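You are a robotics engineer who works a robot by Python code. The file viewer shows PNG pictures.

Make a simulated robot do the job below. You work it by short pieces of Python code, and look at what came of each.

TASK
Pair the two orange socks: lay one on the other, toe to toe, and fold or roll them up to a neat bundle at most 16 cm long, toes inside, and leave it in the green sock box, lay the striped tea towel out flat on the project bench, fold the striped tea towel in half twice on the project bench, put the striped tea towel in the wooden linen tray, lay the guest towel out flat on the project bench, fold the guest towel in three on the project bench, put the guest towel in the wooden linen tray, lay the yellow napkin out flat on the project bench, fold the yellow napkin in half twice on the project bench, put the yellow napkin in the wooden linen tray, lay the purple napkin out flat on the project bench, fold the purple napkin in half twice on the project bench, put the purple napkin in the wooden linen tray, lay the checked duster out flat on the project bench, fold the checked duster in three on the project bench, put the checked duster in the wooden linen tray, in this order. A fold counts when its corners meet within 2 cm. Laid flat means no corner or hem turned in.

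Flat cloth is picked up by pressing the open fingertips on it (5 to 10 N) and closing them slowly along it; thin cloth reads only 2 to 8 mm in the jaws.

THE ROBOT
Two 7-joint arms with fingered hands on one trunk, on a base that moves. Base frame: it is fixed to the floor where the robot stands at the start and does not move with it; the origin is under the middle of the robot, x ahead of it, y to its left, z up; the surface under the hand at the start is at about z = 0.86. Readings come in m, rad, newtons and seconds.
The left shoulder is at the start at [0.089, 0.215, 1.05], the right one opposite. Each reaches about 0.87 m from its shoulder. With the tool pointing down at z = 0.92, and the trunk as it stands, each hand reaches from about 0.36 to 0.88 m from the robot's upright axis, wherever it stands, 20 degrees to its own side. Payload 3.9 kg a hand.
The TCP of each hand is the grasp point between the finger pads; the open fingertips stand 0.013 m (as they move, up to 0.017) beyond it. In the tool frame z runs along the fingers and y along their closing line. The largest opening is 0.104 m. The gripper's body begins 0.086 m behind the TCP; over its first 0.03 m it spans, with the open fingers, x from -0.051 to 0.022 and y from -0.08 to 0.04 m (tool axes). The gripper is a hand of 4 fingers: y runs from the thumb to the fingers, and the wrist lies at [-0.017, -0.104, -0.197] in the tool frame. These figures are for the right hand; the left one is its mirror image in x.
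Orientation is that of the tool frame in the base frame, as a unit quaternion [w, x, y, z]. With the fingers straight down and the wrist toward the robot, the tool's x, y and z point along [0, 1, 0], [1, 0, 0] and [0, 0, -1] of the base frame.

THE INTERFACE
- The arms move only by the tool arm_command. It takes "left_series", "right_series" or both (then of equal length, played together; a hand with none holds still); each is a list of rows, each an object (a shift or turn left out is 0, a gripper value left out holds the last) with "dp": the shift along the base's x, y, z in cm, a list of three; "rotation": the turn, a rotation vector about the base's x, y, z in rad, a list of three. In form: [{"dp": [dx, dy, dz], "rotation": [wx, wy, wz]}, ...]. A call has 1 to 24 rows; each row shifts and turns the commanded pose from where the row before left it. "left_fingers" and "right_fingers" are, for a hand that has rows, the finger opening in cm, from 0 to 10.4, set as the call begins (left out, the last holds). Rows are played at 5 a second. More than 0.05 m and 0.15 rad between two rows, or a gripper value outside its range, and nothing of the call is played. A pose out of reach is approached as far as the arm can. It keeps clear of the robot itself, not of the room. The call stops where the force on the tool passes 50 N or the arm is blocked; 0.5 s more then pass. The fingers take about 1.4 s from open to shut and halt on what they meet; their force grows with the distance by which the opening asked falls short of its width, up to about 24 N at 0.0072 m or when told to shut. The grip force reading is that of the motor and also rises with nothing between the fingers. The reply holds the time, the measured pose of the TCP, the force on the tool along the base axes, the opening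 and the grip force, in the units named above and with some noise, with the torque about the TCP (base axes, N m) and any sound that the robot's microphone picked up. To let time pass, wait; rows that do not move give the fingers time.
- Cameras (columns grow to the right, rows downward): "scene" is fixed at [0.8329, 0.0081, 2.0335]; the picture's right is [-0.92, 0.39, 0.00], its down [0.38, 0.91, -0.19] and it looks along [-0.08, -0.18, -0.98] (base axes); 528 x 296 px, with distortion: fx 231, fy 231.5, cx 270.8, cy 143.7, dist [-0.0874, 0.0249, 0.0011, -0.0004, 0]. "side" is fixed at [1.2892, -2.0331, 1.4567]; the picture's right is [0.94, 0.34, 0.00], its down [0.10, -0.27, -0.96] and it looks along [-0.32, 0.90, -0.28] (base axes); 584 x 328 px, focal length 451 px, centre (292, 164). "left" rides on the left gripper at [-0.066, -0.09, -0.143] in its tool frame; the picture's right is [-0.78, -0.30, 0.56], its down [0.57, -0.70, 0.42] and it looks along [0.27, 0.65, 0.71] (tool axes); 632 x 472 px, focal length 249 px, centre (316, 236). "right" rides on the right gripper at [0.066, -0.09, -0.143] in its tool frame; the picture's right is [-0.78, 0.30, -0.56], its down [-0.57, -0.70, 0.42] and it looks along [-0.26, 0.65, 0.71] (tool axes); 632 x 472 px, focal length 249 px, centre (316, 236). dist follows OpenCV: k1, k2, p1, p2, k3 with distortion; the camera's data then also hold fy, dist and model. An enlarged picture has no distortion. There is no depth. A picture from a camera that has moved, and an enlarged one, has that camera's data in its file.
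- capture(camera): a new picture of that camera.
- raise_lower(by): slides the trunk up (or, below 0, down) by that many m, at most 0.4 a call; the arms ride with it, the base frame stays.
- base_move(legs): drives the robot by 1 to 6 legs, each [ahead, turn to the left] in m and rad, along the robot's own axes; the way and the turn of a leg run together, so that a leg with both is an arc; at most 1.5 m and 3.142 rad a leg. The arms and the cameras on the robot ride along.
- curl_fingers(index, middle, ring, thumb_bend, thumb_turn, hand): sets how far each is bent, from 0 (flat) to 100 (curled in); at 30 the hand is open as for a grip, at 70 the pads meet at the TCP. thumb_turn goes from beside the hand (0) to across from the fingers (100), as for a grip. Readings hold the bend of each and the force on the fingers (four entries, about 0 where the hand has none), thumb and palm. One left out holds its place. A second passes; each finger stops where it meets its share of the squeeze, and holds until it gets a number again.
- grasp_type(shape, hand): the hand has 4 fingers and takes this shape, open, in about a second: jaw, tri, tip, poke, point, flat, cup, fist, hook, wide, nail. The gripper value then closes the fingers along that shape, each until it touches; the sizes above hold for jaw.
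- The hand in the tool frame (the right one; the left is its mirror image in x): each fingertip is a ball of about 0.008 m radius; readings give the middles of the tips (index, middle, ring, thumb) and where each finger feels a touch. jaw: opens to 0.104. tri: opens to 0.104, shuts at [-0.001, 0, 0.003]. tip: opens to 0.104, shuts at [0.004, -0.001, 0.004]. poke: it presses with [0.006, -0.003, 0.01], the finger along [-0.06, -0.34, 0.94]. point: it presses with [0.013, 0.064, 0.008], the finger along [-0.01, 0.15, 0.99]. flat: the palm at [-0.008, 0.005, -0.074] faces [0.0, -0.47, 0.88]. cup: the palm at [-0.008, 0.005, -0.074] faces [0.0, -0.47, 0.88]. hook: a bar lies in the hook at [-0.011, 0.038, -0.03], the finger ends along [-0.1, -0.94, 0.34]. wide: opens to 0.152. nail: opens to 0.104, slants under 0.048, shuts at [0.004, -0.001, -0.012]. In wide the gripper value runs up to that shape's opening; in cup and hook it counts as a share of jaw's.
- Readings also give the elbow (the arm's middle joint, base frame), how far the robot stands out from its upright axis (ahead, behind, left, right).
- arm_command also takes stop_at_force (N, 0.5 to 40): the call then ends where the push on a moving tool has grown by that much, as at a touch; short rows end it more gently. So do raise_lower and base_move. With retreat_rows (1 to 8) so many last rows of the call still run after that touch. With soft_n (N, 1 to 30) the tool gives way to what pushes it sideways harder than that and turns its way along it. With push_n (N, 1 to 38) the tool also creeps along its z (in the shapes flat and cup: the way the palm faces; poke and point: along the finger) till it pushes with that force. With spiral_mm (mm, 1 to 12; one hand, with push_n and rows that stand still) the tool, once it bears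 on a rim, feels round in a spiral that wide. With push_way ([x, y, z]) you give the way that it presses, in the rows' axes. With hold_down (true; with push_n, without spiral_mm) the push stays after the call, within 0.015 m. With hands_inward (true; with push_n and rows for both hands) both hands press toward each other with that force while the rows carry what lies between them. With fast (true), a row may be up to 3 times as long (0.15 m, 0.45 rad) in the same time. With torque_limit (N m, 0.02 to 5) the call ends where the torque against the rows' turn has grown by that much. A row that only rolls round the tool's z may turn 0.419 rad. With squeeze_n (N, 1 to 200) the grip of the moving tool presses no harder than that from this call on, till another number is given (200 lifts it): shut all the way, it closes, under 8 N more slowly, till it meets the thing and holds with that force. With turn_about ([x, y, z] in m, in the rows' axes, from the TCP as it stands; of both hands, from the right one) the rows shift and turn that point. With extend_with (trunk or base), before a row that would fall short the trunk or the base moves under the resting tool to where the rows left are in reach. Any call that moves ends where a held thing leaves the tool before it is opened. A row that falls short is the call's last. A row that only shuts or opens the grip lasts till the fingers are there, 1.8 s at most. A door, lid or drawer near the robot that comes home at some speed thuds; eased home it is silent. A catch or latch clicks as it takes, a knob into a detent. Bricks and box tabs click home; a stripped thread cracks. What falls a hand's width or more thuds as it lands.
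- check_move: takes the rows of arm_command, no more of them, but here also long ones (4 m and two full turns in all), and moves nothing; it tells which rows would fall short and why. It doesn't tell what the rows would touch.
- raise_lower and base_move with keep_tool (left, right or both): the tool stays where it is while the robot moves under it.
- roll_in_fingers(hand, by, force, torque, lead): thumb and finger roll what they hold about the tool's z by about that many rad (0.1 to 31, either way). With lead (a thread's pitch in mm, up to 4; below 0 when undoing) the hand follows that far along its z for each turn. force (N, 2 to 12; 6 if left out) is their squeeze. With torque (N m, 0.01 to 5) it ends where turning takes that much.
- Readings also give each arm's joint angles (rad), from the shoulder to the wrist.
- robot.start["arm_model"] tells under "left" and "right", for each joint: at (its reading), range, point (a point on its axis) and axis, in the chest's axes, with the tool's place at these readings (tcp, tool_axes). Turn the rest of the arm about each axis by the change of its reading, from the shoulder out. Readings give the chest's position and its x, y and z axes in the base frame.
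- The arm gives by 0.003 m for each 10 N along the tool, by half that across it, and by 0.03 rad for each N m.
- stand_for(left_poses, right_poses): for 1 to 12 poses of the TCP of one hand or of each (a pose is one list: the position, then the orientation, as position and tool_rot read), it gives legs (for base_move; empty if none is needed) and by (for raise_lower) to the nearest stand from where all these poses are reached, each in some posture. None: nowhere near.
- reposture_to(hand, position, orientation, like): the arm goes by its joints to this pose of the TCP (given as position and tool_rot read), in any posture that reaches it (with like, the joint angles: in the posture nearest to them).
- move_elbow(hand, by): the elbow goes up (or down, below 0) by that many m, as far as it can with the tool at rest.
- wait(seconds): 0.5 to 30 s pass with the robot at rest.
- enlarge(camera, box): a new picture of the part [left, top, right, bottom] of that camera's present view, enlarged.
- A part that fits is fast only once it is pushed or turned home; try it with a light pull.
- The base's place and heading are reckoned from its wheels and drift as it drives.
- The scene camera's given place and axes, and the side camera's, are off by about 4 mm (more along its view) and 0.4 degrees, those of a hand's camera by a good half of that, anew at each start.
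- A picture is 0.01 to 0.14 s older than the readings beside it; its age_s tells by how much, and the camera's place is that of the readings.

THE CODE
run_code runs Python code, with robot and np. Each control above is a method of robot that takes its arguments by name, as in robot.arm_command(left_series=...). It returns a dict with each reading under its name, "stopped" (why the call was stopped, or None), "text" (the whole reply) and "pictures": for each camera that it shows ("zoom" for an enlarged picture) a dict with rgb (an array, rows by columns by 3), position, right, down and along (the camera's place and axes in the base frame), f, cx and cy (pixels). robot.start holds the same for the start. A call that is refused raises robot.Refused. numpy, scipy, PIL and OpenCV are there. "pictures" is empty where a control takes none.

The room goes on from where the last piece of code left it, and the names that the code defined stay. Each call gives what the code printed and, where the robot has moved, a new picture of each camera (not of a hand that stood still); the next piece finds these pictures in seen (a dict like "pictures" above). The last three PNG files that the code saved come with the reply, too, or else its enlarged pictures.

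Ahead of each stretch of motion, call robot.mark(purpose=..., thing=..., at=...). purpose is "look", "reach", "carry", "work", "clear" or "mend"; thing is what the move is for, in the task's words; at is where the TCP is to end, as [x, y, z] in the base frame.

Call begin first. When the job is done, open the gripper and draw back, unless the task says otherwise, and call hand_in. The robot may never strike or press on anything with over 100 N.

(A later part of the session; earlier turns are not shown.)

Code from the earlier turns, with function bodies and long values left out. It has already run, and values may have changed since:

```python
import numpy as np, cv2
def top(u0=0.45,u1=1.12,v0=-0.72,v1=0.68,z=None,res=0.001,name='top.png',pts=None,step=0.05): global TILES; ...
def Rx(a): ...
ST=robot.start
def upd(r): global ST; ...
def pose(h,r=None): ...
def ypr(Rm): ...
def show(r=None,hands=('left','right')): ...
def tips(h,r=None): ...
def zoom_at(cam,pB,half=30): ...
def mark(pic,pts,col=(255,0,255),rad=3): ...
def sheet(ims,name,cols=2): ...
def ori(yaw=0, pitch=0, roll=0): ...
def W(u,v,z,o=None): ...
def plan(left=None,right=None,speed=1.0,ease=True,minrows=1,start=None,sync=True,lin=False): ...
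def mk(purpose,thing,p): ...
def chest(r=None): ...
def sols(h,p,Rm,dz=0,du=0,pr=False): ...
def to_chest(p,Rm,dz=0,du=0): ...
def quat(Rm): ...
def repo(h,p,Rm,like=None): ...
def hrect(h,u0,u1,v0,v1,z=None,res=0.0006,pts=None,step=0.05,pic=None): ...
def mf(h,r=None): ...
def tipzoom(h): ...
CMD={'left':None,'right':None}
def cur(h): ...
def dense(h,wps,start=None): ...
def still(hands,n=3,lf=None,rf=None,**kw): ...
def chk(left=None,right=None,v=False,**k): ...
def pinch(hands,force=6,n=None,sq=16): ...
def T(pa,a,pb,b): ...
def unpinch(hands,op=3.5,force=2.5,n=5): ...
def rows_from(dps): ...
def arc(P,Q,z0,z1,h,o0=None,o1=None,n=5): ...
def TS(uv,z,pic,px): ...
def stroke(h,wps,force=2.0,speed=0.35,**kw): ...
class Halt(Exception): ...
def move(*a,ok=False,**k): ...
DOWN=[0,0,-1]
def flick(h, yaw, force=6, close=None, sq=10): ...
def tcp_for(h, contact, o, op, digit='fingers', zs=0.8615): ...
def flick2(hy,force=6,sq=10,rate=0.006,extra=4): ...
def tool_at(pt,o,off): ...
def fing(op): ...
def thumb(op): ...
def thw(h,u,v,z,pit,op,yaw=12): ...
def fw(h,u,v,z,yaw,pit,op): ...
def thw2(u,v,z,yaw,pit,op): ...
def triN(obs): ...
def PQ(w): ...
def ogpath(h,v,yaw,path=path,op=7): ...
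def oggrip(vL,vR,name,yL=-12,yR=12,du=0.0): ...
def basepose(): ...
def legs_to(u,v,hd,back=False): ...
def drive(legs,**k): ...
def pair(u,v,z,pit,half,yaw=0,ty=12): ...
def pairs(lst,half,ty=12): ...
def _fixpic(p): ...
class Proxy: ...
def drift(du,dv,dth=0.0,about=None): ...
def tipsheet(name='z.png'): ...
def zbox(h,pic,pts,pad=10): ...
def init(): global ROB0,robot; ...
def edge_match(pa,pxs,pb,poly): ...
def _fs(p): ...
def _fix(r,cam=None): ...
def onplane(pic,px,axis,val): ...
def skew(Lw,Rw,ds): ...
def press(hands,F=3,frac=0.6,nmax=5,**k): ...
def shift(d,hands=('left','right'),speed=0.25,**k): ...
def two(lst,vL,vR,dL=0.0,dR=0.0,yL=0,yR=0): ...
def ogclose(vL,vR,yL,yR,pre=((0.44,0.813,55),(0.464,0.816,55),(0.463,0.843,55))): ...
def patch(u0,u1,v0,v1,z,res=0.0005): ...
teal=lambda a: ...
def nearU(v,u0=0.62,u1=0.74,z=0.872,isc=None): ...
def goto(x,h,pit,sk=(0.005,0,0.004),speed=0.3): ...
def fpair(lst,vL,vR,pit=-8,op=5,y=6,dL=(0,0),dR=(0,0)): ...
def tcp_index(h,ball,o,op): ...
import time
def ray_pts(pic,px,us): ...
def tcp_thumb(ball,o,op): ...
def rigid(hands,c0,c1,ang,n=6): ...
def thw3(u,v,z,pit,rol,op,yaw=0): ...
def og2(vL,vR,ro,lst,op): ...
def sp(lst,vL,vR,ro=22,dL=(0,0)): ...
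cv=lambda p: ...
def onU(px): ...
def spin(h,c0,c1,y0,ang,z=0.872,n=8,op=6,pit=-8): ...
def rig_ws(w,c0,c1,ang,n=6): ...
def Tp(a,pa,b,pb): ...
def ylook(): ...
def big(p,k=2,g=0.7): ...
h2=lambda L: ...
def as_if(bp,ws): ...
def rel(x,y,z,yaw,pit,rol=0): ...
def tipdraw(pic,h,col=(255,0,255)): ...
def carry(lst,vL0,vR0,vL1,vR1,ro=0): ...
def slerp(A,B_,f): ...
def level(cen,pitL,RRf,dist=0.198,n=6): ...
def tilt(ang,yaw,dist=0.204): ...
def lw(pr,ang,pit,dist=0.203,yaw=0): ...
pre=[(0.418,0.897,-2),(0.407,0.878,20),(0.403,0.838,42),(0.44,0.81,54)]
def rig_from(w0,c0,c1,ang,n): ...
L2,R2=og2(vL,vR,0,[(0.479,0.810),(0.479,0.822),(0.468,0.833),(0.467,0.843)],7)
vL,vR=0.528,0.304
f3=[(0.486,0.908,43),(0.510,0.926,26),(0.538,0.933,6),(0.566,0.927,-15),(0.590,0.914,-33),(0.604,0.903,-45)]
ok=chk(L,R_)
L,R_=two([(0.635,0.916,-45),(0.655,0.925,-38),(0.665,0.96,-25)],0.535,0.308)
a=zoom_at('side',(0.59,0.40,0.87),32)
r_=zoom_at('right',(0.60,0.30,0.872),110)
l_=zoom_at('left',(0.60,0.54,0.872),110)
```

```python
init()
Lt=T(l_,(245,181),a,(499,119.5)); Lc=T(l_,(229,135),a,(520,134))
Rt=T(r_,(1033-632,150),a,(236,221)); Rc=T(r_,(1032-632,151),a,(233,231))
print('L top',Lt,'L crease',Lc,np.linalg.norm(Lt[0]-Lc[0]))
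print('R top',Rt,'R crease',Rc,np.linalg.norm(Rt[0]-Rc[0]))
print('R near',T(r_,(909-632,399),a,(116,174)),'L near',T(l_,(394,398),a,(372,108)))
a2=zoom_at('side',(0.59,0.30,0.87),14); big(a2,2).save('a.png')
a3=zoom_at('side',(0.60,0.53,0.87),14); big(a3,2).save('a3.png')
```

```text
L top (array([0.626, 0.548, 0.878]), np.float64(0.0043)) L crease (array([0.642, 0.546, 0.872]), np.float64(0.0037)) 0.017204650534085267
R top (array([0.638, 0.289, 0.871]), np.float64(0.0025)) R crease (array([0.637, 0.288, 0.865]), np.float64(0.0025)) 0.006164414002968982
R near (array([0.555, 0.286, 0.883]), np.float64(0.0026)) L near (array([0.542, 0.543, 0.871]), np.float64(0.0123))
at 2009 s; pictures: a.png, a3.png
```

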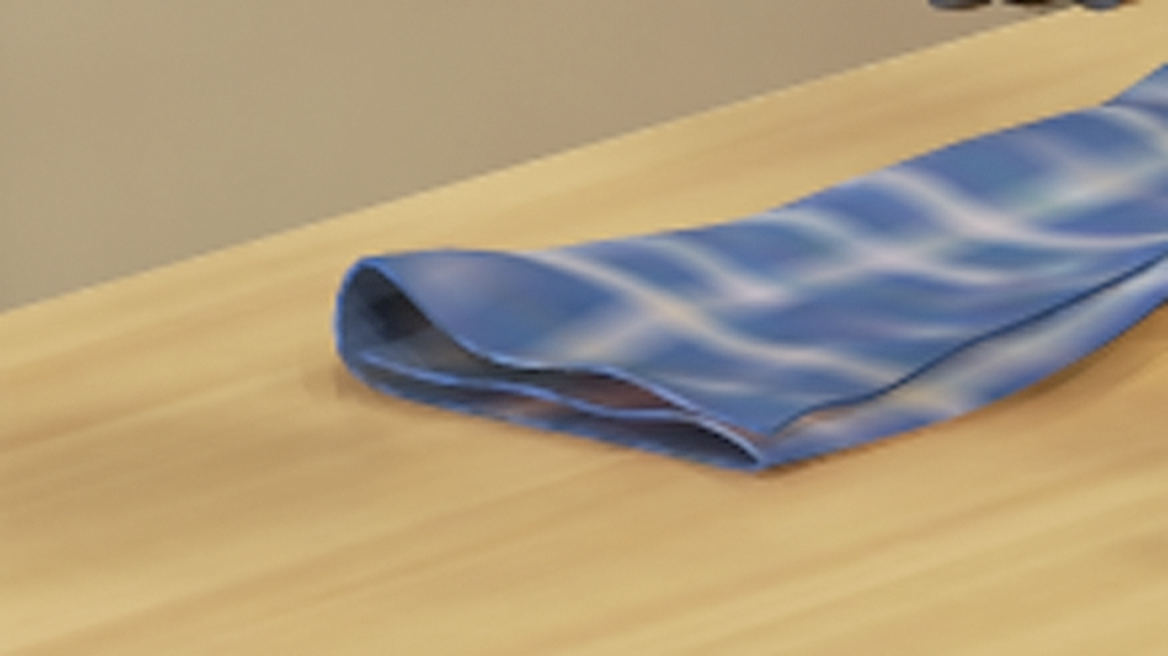

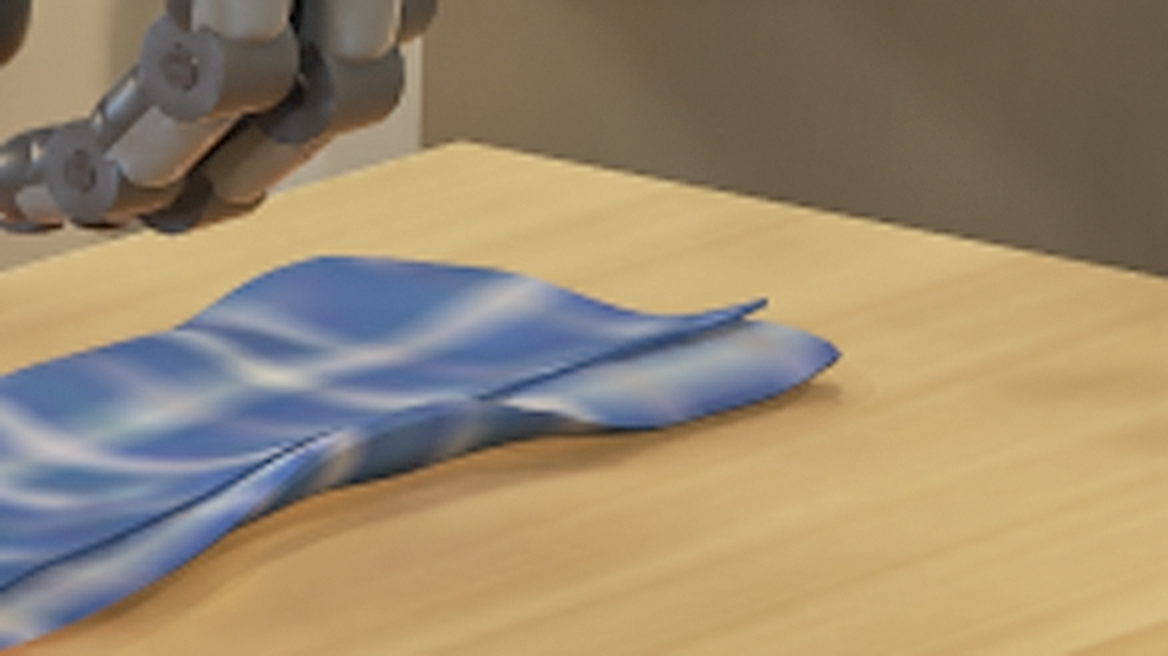

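```python
init()
top(0.48,0.88,-0.66,-0.22,z=0.895,res=0.0005,name='tray.png')
a=zoom_at('side',(0.68,-0.44,0.90),62); big(a,2).save('a.png')
```

```text
at 2009 s; pictures: tray.png, a.png
```

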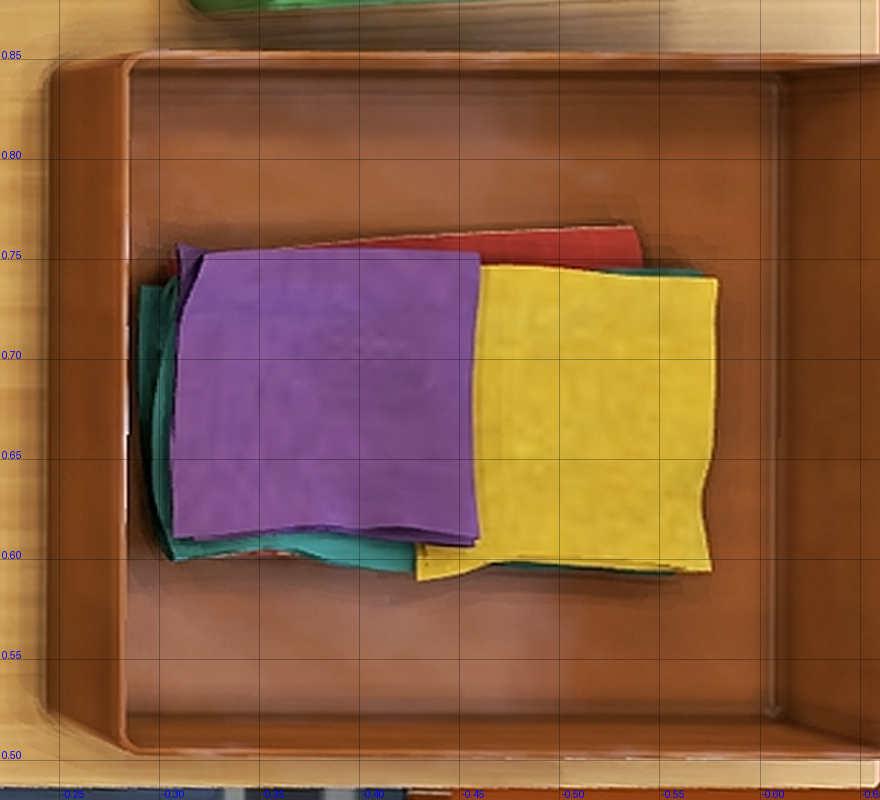

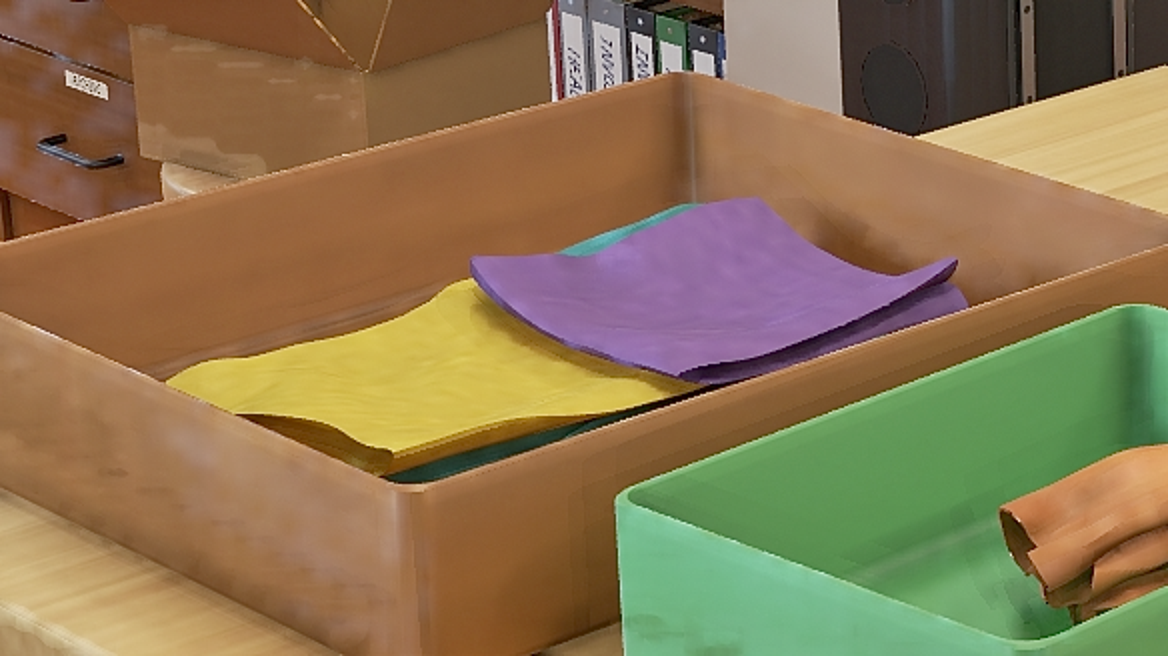

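```python
init()
L,R_=fpair([(0.605,0.925),(0.598,0.89),(0.598,0.877)],0.512,0.325,pit=-14,op=6,y=6,dR=(0.004,0))
ok=chk(L,R_); print(ok)
if ok:
    mk('reach','checked duster',R_[-1][0])
    move(L,R_,speed=0.45,lf=6,rf=6)
    press(['left','right'],3.5)
    mk('carry','checked duster',R_[-1][0]+[-0.1,0,0])
    shift({'left':(-0.094,0,0),'right':(-0.101,0,0)},speed=0.3,push_n=3.5,push_way=DOWN)
    CMD['left']=CMD['right']=None
    show()
    top(0.40,0.66,0.22,0.62,z=0.868,res=0.0005)
    a=zoom_at('side',(0.50,0.40,0.87),32); big(a,2).save('a.png')
```

```text
True
press [([0.5611, 0.5166, 0.884], 2.2), ([0.5664, 0.321, 0.8824], 3.0)]
t 2015.9 stopped None
 left  p [0.4695 0.5163 0.8841] ypr [-6.1 13.9  0.2] F [ 0.2 -0.6  3.4] open 0.0609 gf 0.0 ff [0.0, 0.0, 0.0, 0.0, 0.0, 0.1] elb [0.32 0.87 1.15]
 right p [0.4655 0.3214 0.8837] ypr [ 6.2 13.5  0. ] F [ 0.9 -0.3  4.3] open 0.0625 gf 0.2 ff [0.1, 0.1, 0.0, 0.0, 0.0, 0.1] elb [ 0.3  -0.03  1.14]
at 2016 s; pictures: scene, right, left, side, top.png, a.png
```

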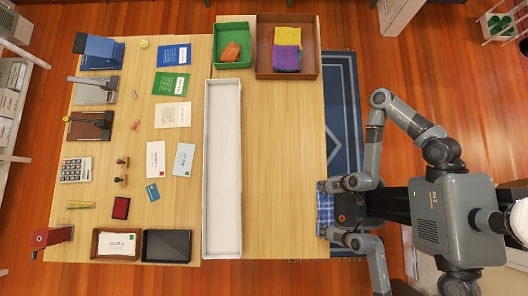

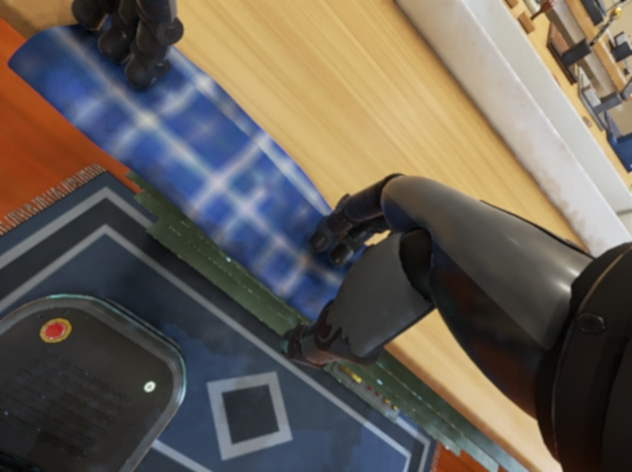

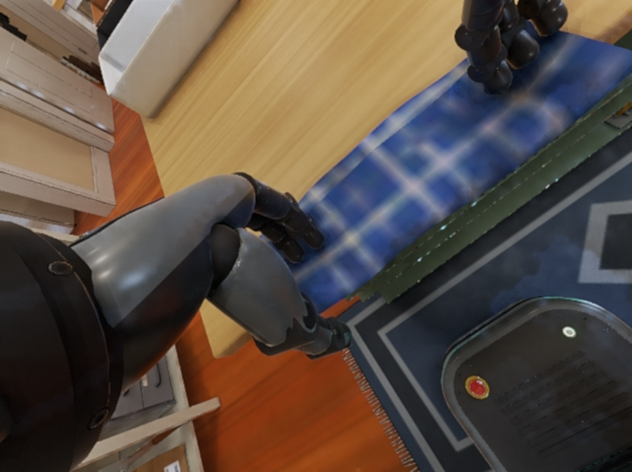

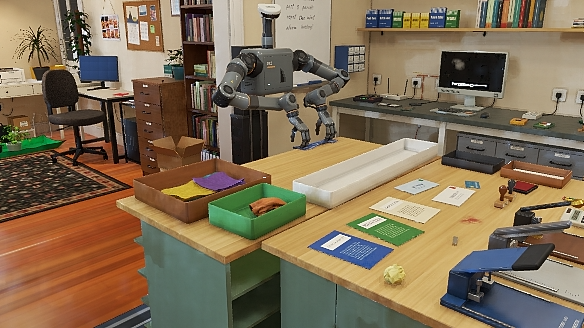

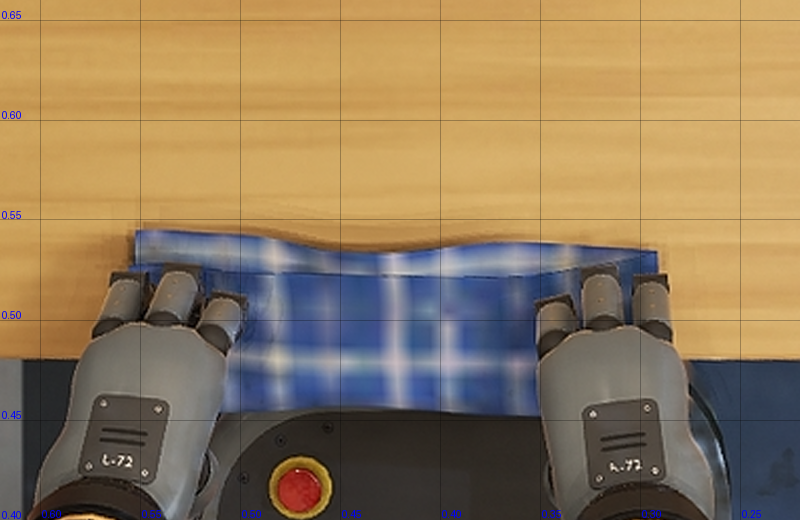

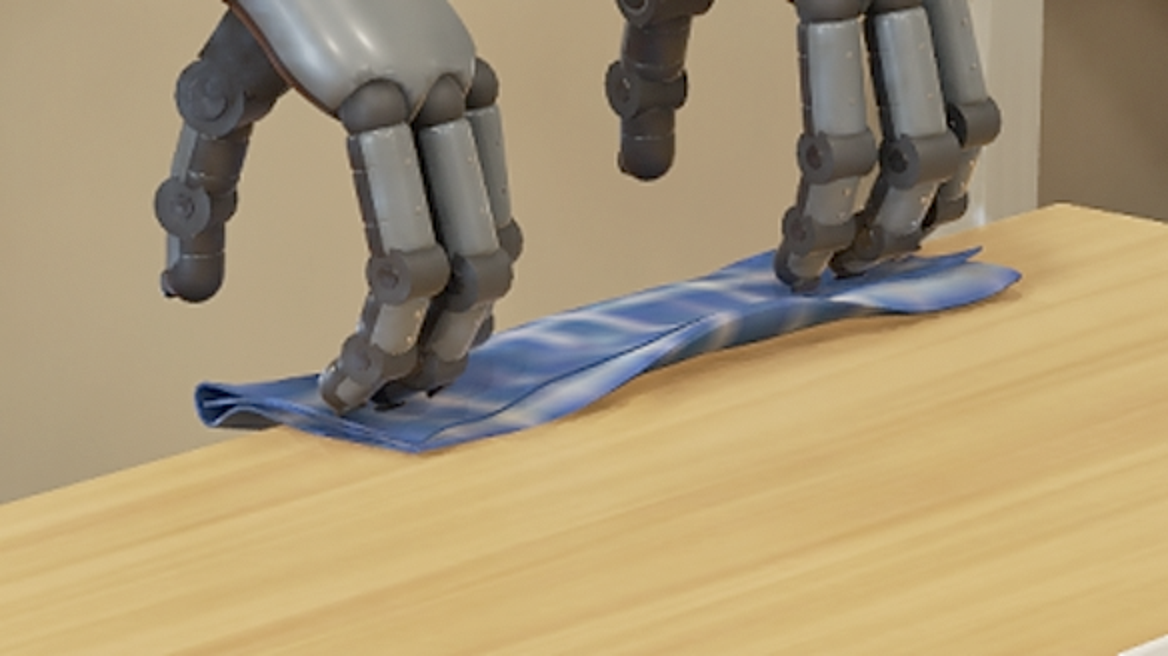

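```python
init()
shift((-0.006,0,0),speed=0.3,push_n=3.5,push_way=DOWN)
CMD['left']=CMD['right']=None
vL,vR=0.521,0.319
pre2=[(0.418,0.905,-6),(0.405,0.882,20),(0.400,0.838,42),(0.44,0.808,54)]
L=ogpath('left',vL,0,pre2,7); R_=ogpath('right',vR,0,pre2,7)
L2,R2=og2(vL,vR,0,[(0.479,0.808),(0.479,0.822),(0.468,0.833),(0.467,0.843)],7)
ok=chk(L+L2,R_+R2); print(ok)
if ok:
    mk('reach','checked duster',R2[-1][0])
    move(L+L2,R_+R2,speed=0.5,lf=7,rf=7)
    show(); print(tips('left')[3],tips('right')[3])
    l_=zoom_at('left',(0.462,vL,0.86),110); r_=zoom_at('right',(0.462,vR,0.86),110)
    sheet([big(l_,1),big(r_,1)],'s.png')
    top(0.40,0.66,0.22,0.62,z=0.868,res=0.0005)
    a=zoom_at('side',(0.49,0.40,0.87),32); big(a,2).save('a.png')
```

```text
True
t 2022.1 stopped None
 left  p [0.4908 0.5206 0.8799] ypr [  0.2 -54.9  -0.3] F [-0.2 -0.2  0. ] open 0.0706 gf 0.1 ff [0.0, 0.0, 0.0, 0.0, 0.0, 0.0] elb [0.28 0.83 1.07]
 right p [0.4904 0.3193 0.8783] ypr [ -0.3 -55.1   0.3] F [0.2 0.2 0.5] open 0.0691 gf 0.0 ff [0.0, 0.1, 0.1, 0.0, 0.1, 0.0] elb [0.25 0.   1.07]
[0.4681841  0.52086388 0.84250001] [0.467453   0.32039346 0.84079698]
at 2022 s; pictures: scene, right, left, side, s.png, top.png, a.png
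```

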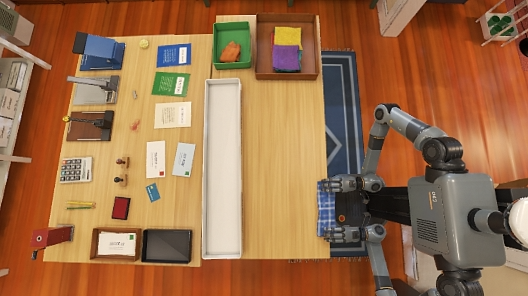

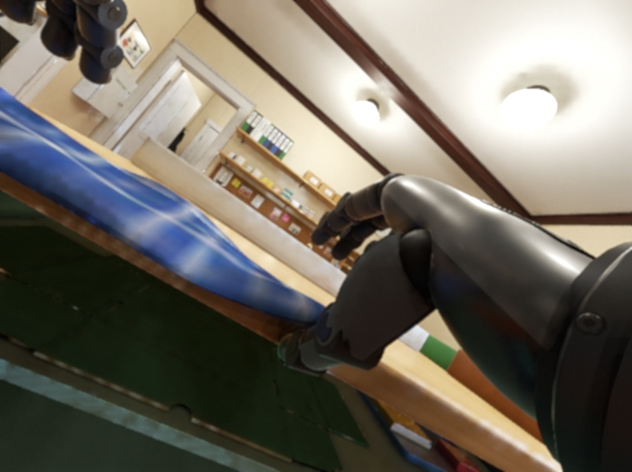

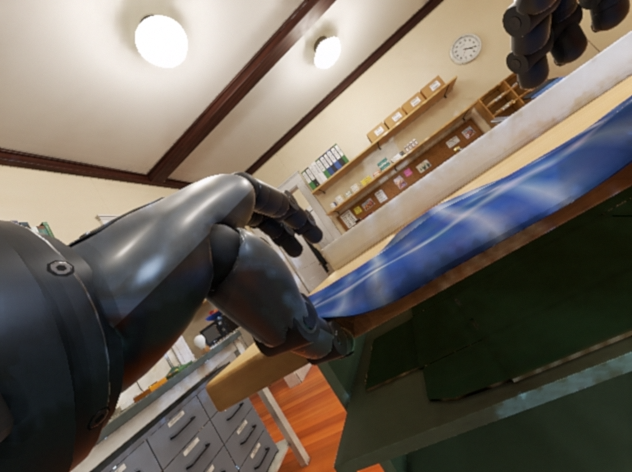

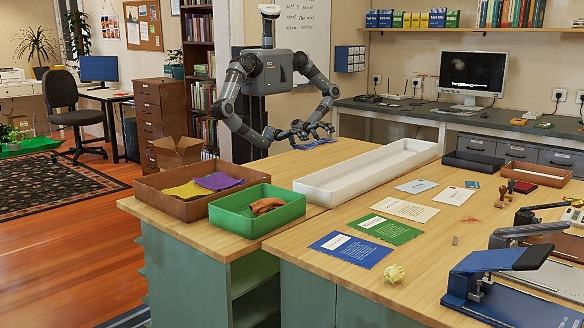

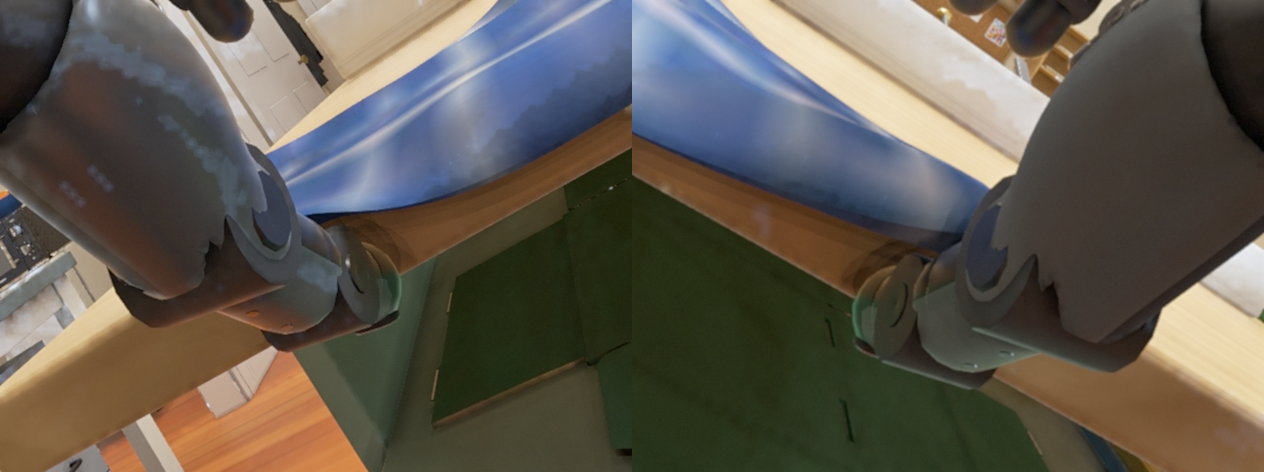

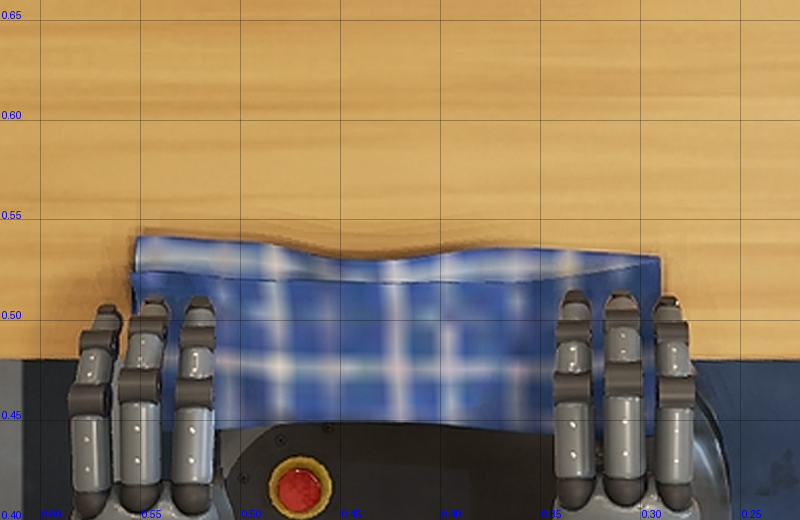

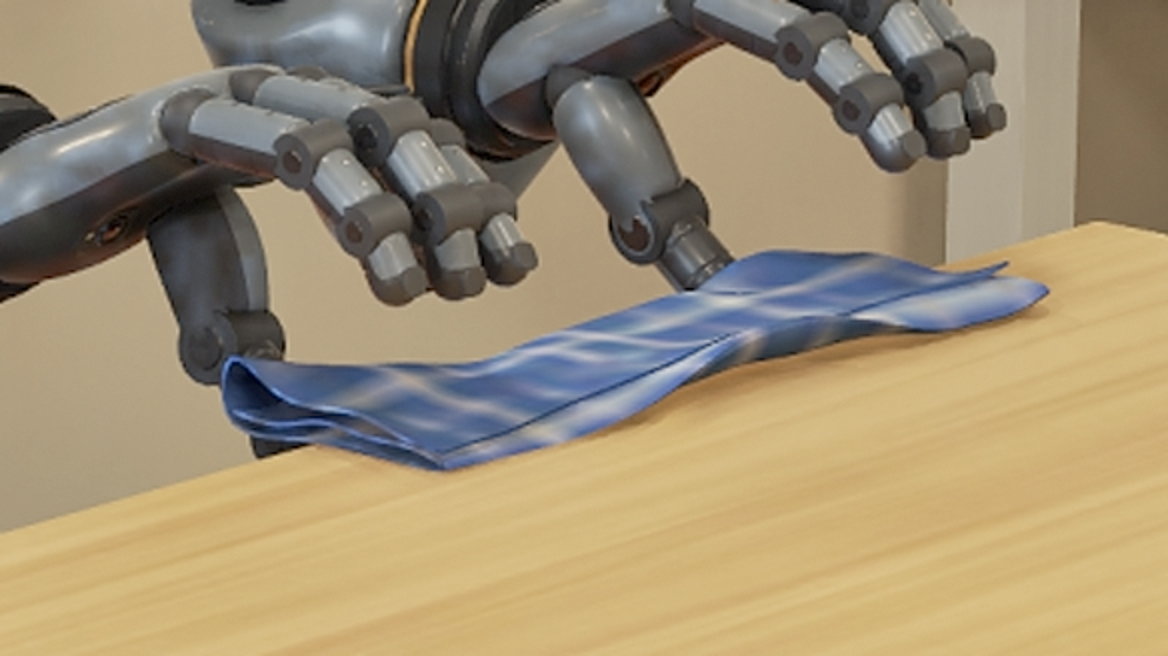

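```python
init()
L,R_=og2(vL,vR,0,[(0.467,0.859)],3.5)
move(L,R_,speed=0.3,lf=3.5,rf=3.5,minrows=3)
L,R_=og2(vL,vR,0,[(0.471,0.872)],0)
move(L,R_,speed=0.3,lf=0,rf=0,hold=6,minrows=3,squeeze_n=18)
if min(ST['left_gripper_force'],ST['right_gripper_force'])<15: still(['left','right'],3)
show()
top(0.40,0.66,0.22,0.62,z=0.868,res=0.0005)
a=zoom_at('side',(0.49,0.40,0.87),32); big(a,2).save('a.png')
l_=zoom_at('left',pose('left')[0],90); r_=zoom_at('right',pose('right')[0],90)
sheet([big(l_,1),big(r_,1)],'s.png')
```

```text
t 2025.5 stopped None
 left  p [0.4732 0.5215 0.8801] ypr [  0.2 -54.9  -0.3] F [-0.2  0.9  0.1] open 0.0 gf 17.8 ff [0.0, 0.1, 0.0, 0.0, 0.1, 0.0] elb [0.28 0.84 1.07]
 right p [0.4747 0.3188 0.8823] ypr [ -0.3 -55.2   0.4] F [0.5 0.2 0. ] open 0.0001 gf 17.8 ff [0.0, 0.1, 0.0, 0.1, 0.1, 0.0] elb [0.25 0.01 1.07]
at 2027 s; pictures: scene, right, left, side, top.png, a.png, s.png
```

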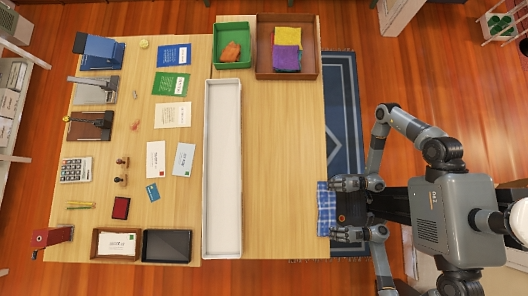

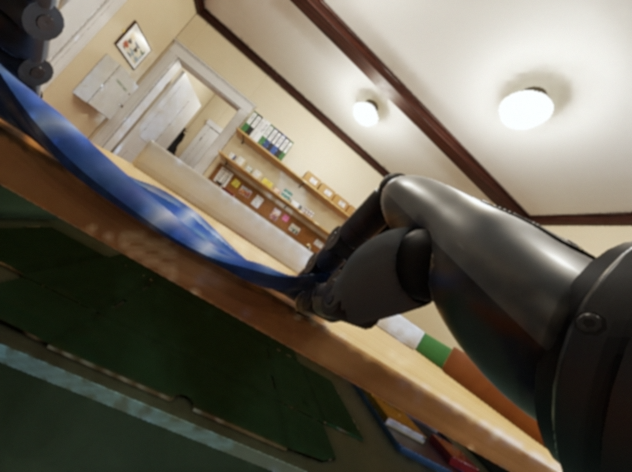

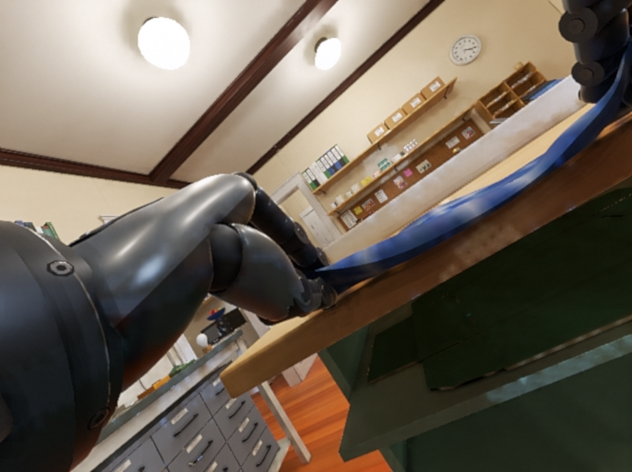

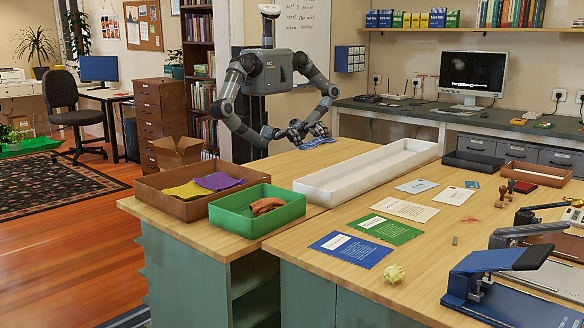

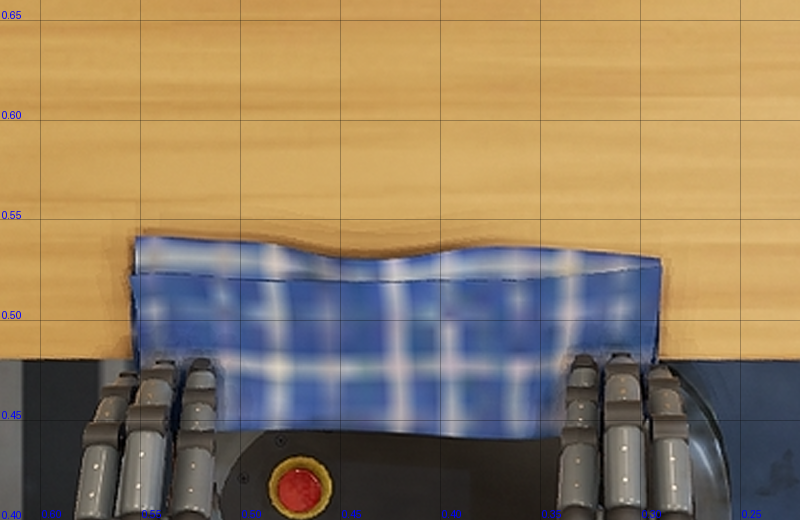

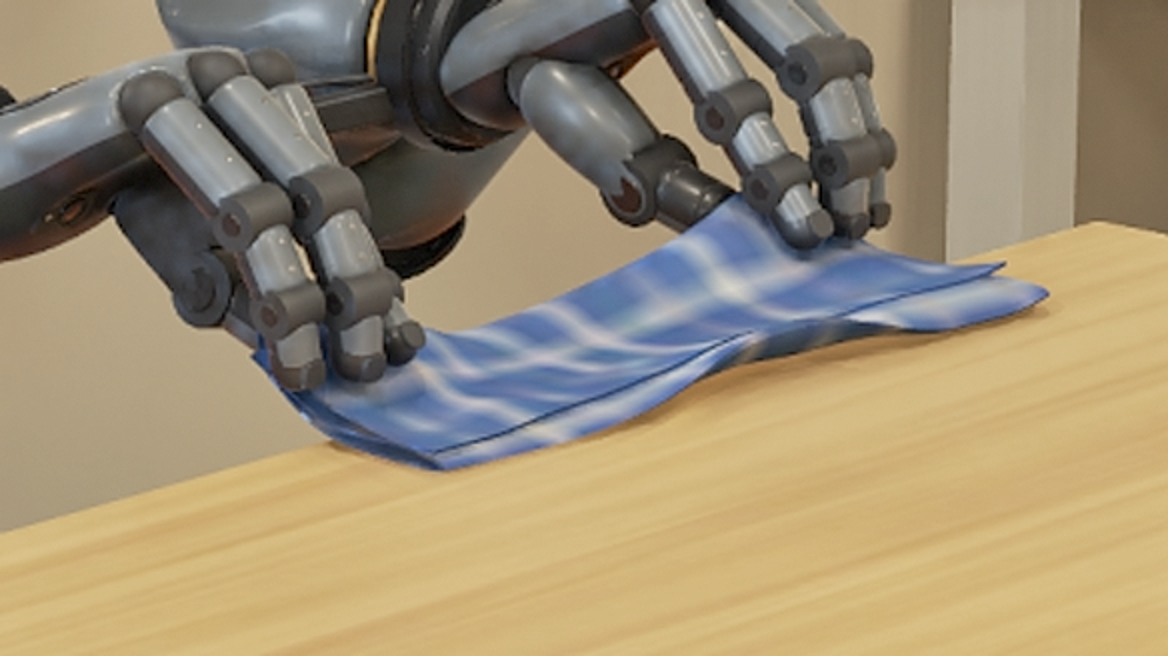

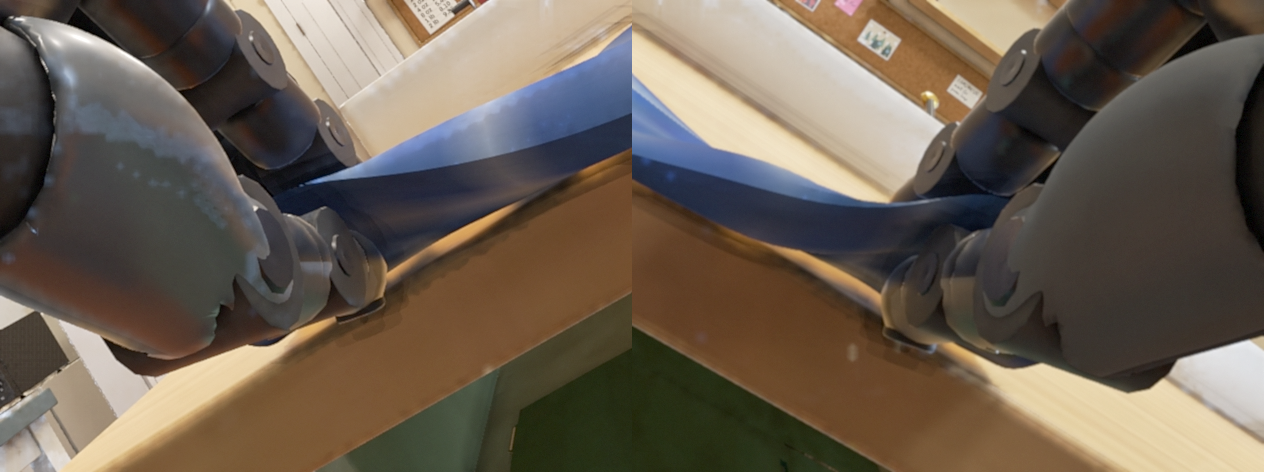

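```python
init()
mk('carry','checked duster',(0.657,-0.545,0.93))
L,R_=two([(0.487,0.912,50),(0.52,0.96,42),(0.57,1.03,34),(0.605,1.09,28)],0.5295,0.3275)
for i in range(4):
    f=(i+1)/4; L[i]=W(L[i][0][0],0.521+0.008*f,L[i][0][2],L[i][1]); R_[i]=W(R_[i][0][0],0.319+0.008*f,R_[i][0][2],R_[i][1])
ok=chk(L,R_); print(ok)
if ok:
    move(L,R_,speed=0.55)
    time.sleep(1.0)
    show()
    a=zoom_at('side',(0.61,0.43,1.06),32); big(a,2).save('a.png')
    lay=[(0.712,1.02,24),(0.708,0.975,24),(0.688,0.950,27),(0.666,0.936,30),(0.657,0.930,31)]
    for bp in [(0.155,-0.10,-23),(0.155,-0.12,-23)]:
        Lw,Rw=two(lay,-0.344,-0.546)
        print(bp,chk(as_if(bp,Lw),as_if(bp,Rw)))
```

```text
True
t 2030.2 stopped None
 left  p [0.6043 0.5297 1.0899] ypr [ -0.1 -28.2  -0.2] F [ 0.8  0.2 -0.1] open 0.0 gf 17.7 ff [0.0, 0.1, 0.0, 0.1, 0.1, 0.0] elb [0.34 0.88 1.21]
 right p [0.606  0.3279 1.0923] ypr [  0.3 -28.1   0.2] F [-0.9  1.   0. ] open 0.0001 gf 17.6 ff [0.1, 0.0, 0.0, 0.0, 0.0, 0.1] elb [ 0.33 -0.02  1.18]
(0.155, -0.1, -23) True
(0.155, -0.12, -23) True
at 2032 s; pictures: scene, right, left, side, a.png
```

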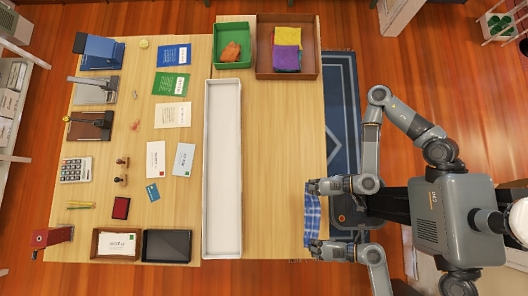

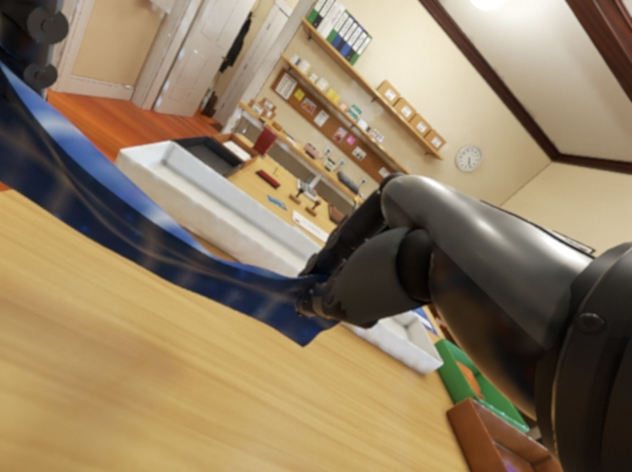

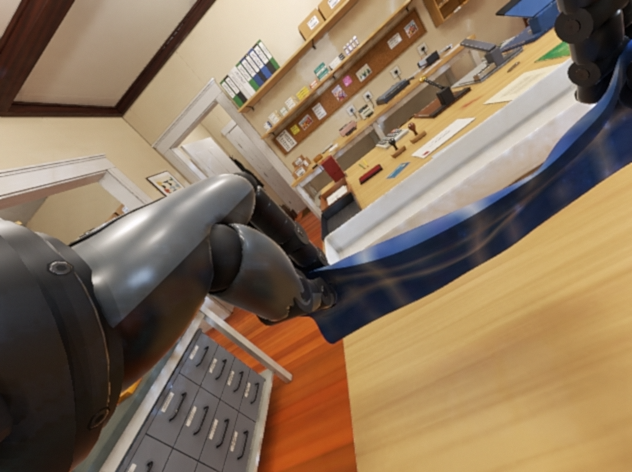

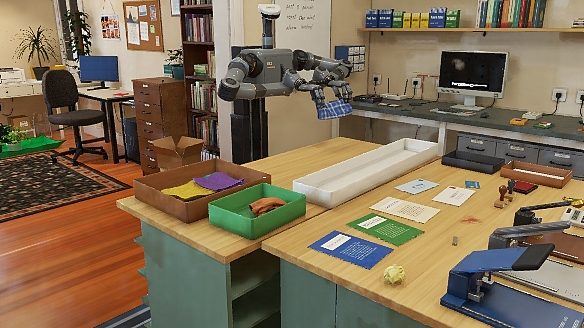

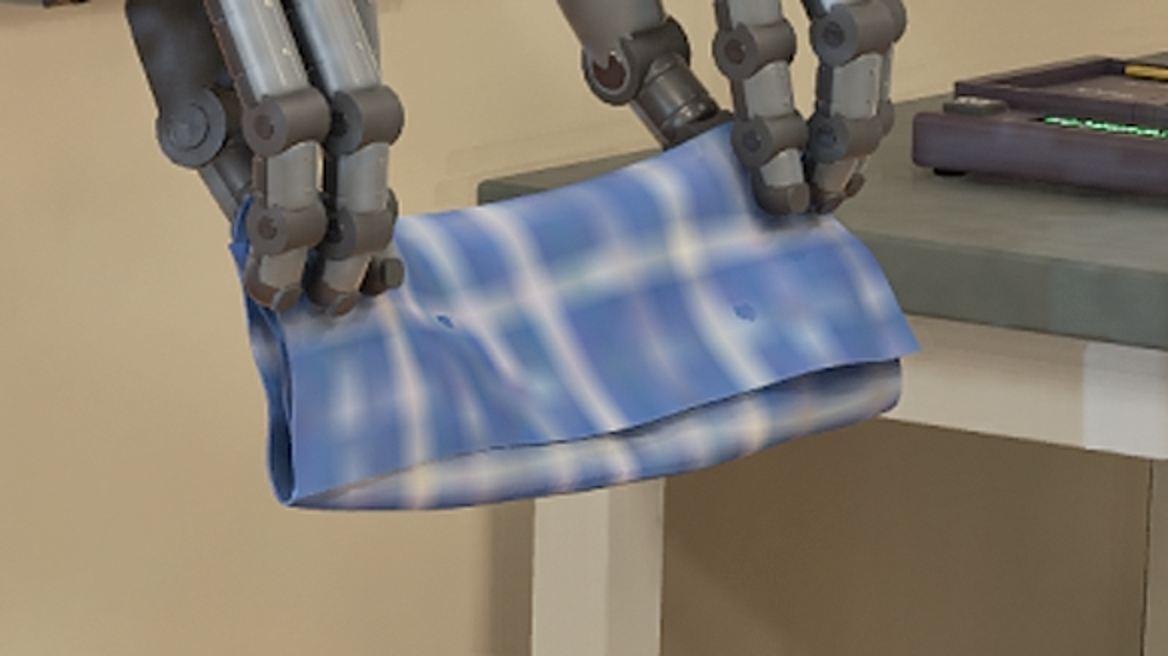

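```python
init()
mk('carry','checked duster',(0.657,-0.545,0.93))
lg=legs_to(0.155,-0.10,-23); print(lg)
drive(lg)
show()
tipsheet('s.png')
```

```text
[[0.0, -1.4538010569391173], [0.5317483048982689, 0.0], [0.0, 1.0523129241517115]]
base [  0.164  -0.102 -23.316] None
t 2041.9 stopped None
 left  p [ 0.6763 -0.2095  1.0948] ypr [-23.4 -27.7  -0.2] F [ 0.5  0.3 -0.3] open 0.0 gf 18.2 ff [0.1, 0.1, 0.0, 0.0, 0.1, 0.1] elb [0.57 0.22 1.21]
 right p [ 0.5986 -0.3964  1.0954] ypr [-23.1 -27.9   0.2] F [-0.3 -0.1  0.6] open 0.0001 gf 18.5 ff [0.0, 0.0, 0.0, 0.0, 0.0, 0.0] elb [ 0.2  -0.61  1.18]
at 2043 s; pictures: scene, right, left, side, s.png
```

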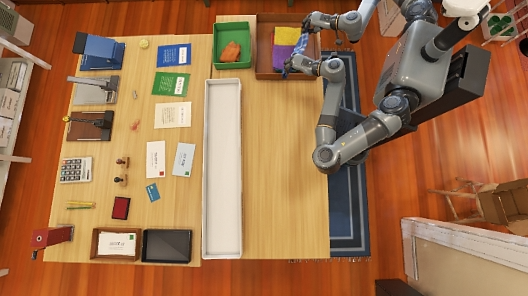

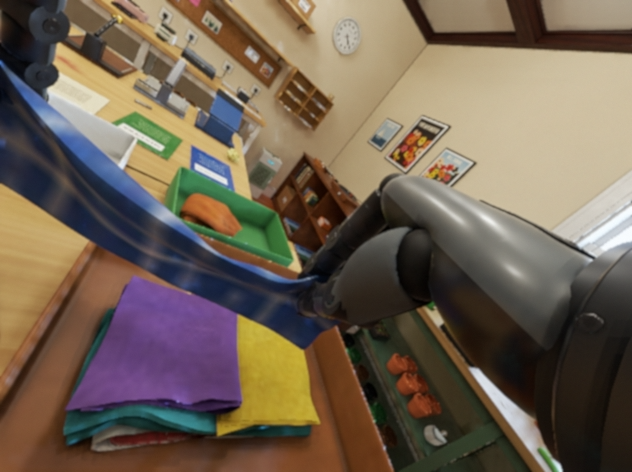

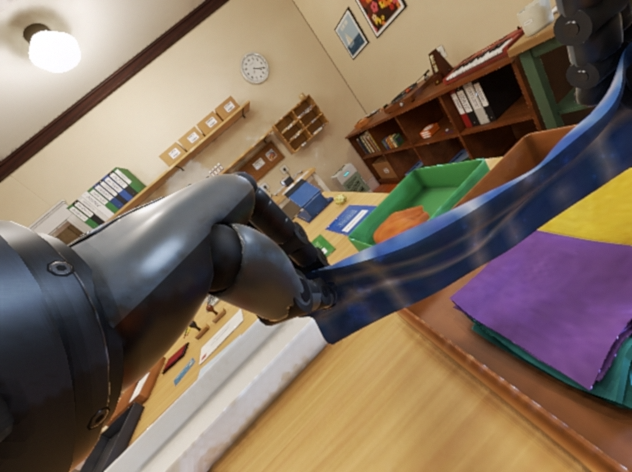

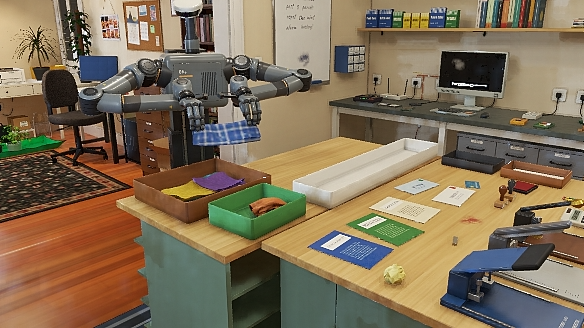

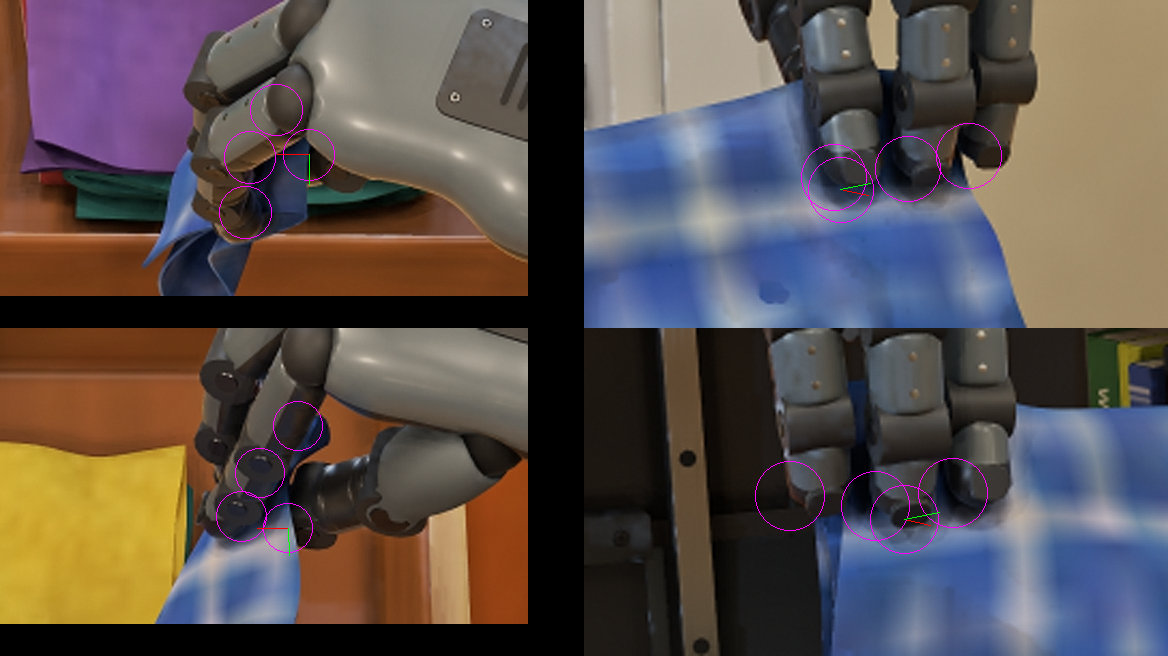

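```python
init()
drift(0.005,0.002)
a=zoom_at('side',(0.68,-0.44,0.90),62)
r_=robot.capture(camera='right')['pictures']['right']
for nm,pr_,pa in [('purple NL',(67,408),(378.5,99)),('purple NR',(241,403),(236,129)),('purple FL',(133,277),(478.5,129)),('yellow NR',(320,425),(83.5,191))]:
    print(nm,T(r_,pr_,a,pa))
pl,Rl=pose('left'); pr,Rr=pose('right'); c0=((pl+pr)/2)[:2]; d=pl-pr; ang=90-np.degrees(np.arctan2(d[1],d[0])); print(c0,ang,np.linalg.norm(d))
L,R_=rigid(['left','right'],c0,(0.708,-0.443),ang,n=4)
for i in range(4):
    f=(i+1)/4; dz=(1.02-1.095)*f**2
    L[i]=W(*(L[i][0]+[0,0,dz]),L[i][1]); R_[i]=W(*(R_[i][0]+[0,0,dz]),R_[i][1])
L[-1]=W(*L[-1][0],ori(0,26)); R_[-1]=W(*R_[-1][0],ori(0,26))
ok=chk(L,R_); print(ok)
if ok:
    move(L,R_,speed=0.5)
    time.sleep(1)
    show()
    top(0.48,0.88,-0.66,-0.22,z=0.96,res=0.0005,name='tray.png')
    a=zoom_at('side',(0.68,-0.44,0.94),70); big(a,2).save('a.png')
```

```text
purple NL (array([ 0.613, -0.3  ,  0.907]), np.float64(0.0002))
purple NR (array([ 0.608, -0.443,  0.915]), np.float64(0.0025))
purple FL (array([ 0.751, -0.312,  0.914]), np.float64(0.0043))
yellow NR (array([ 0.586, -0.571,  0.893]), np.float64(0.0063))
[ 0.64241636 -0.30094427] 22.570308498244984 0.20237801263971336
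True
t 2049.3 stopped None
 left  p [ 0.7084 -0.3419  1.0209] ypr [  0.1 -26.   -0.2] F [-0.4 -1.2 -0.1] open 0.0 gf 17.9 ff [0.0, 0.1, 0.0, 0.0, 0.0, 0.1] elb [0.59 0.02 1.14]
 right p [ 0.7074 -0.5411  1.0203] ypr [ -0.  -26.3   0. ] F [-1.1  0.1  0. ] open 0.0001 gf 18.3 ff [0.0, 0.1, 0.0, 0.1, 0.0, 0.0] elb [ 0.19 -0.62  1.21]
at 2052 s; pictures: scene, right, left, side, tray.png, a.png
```

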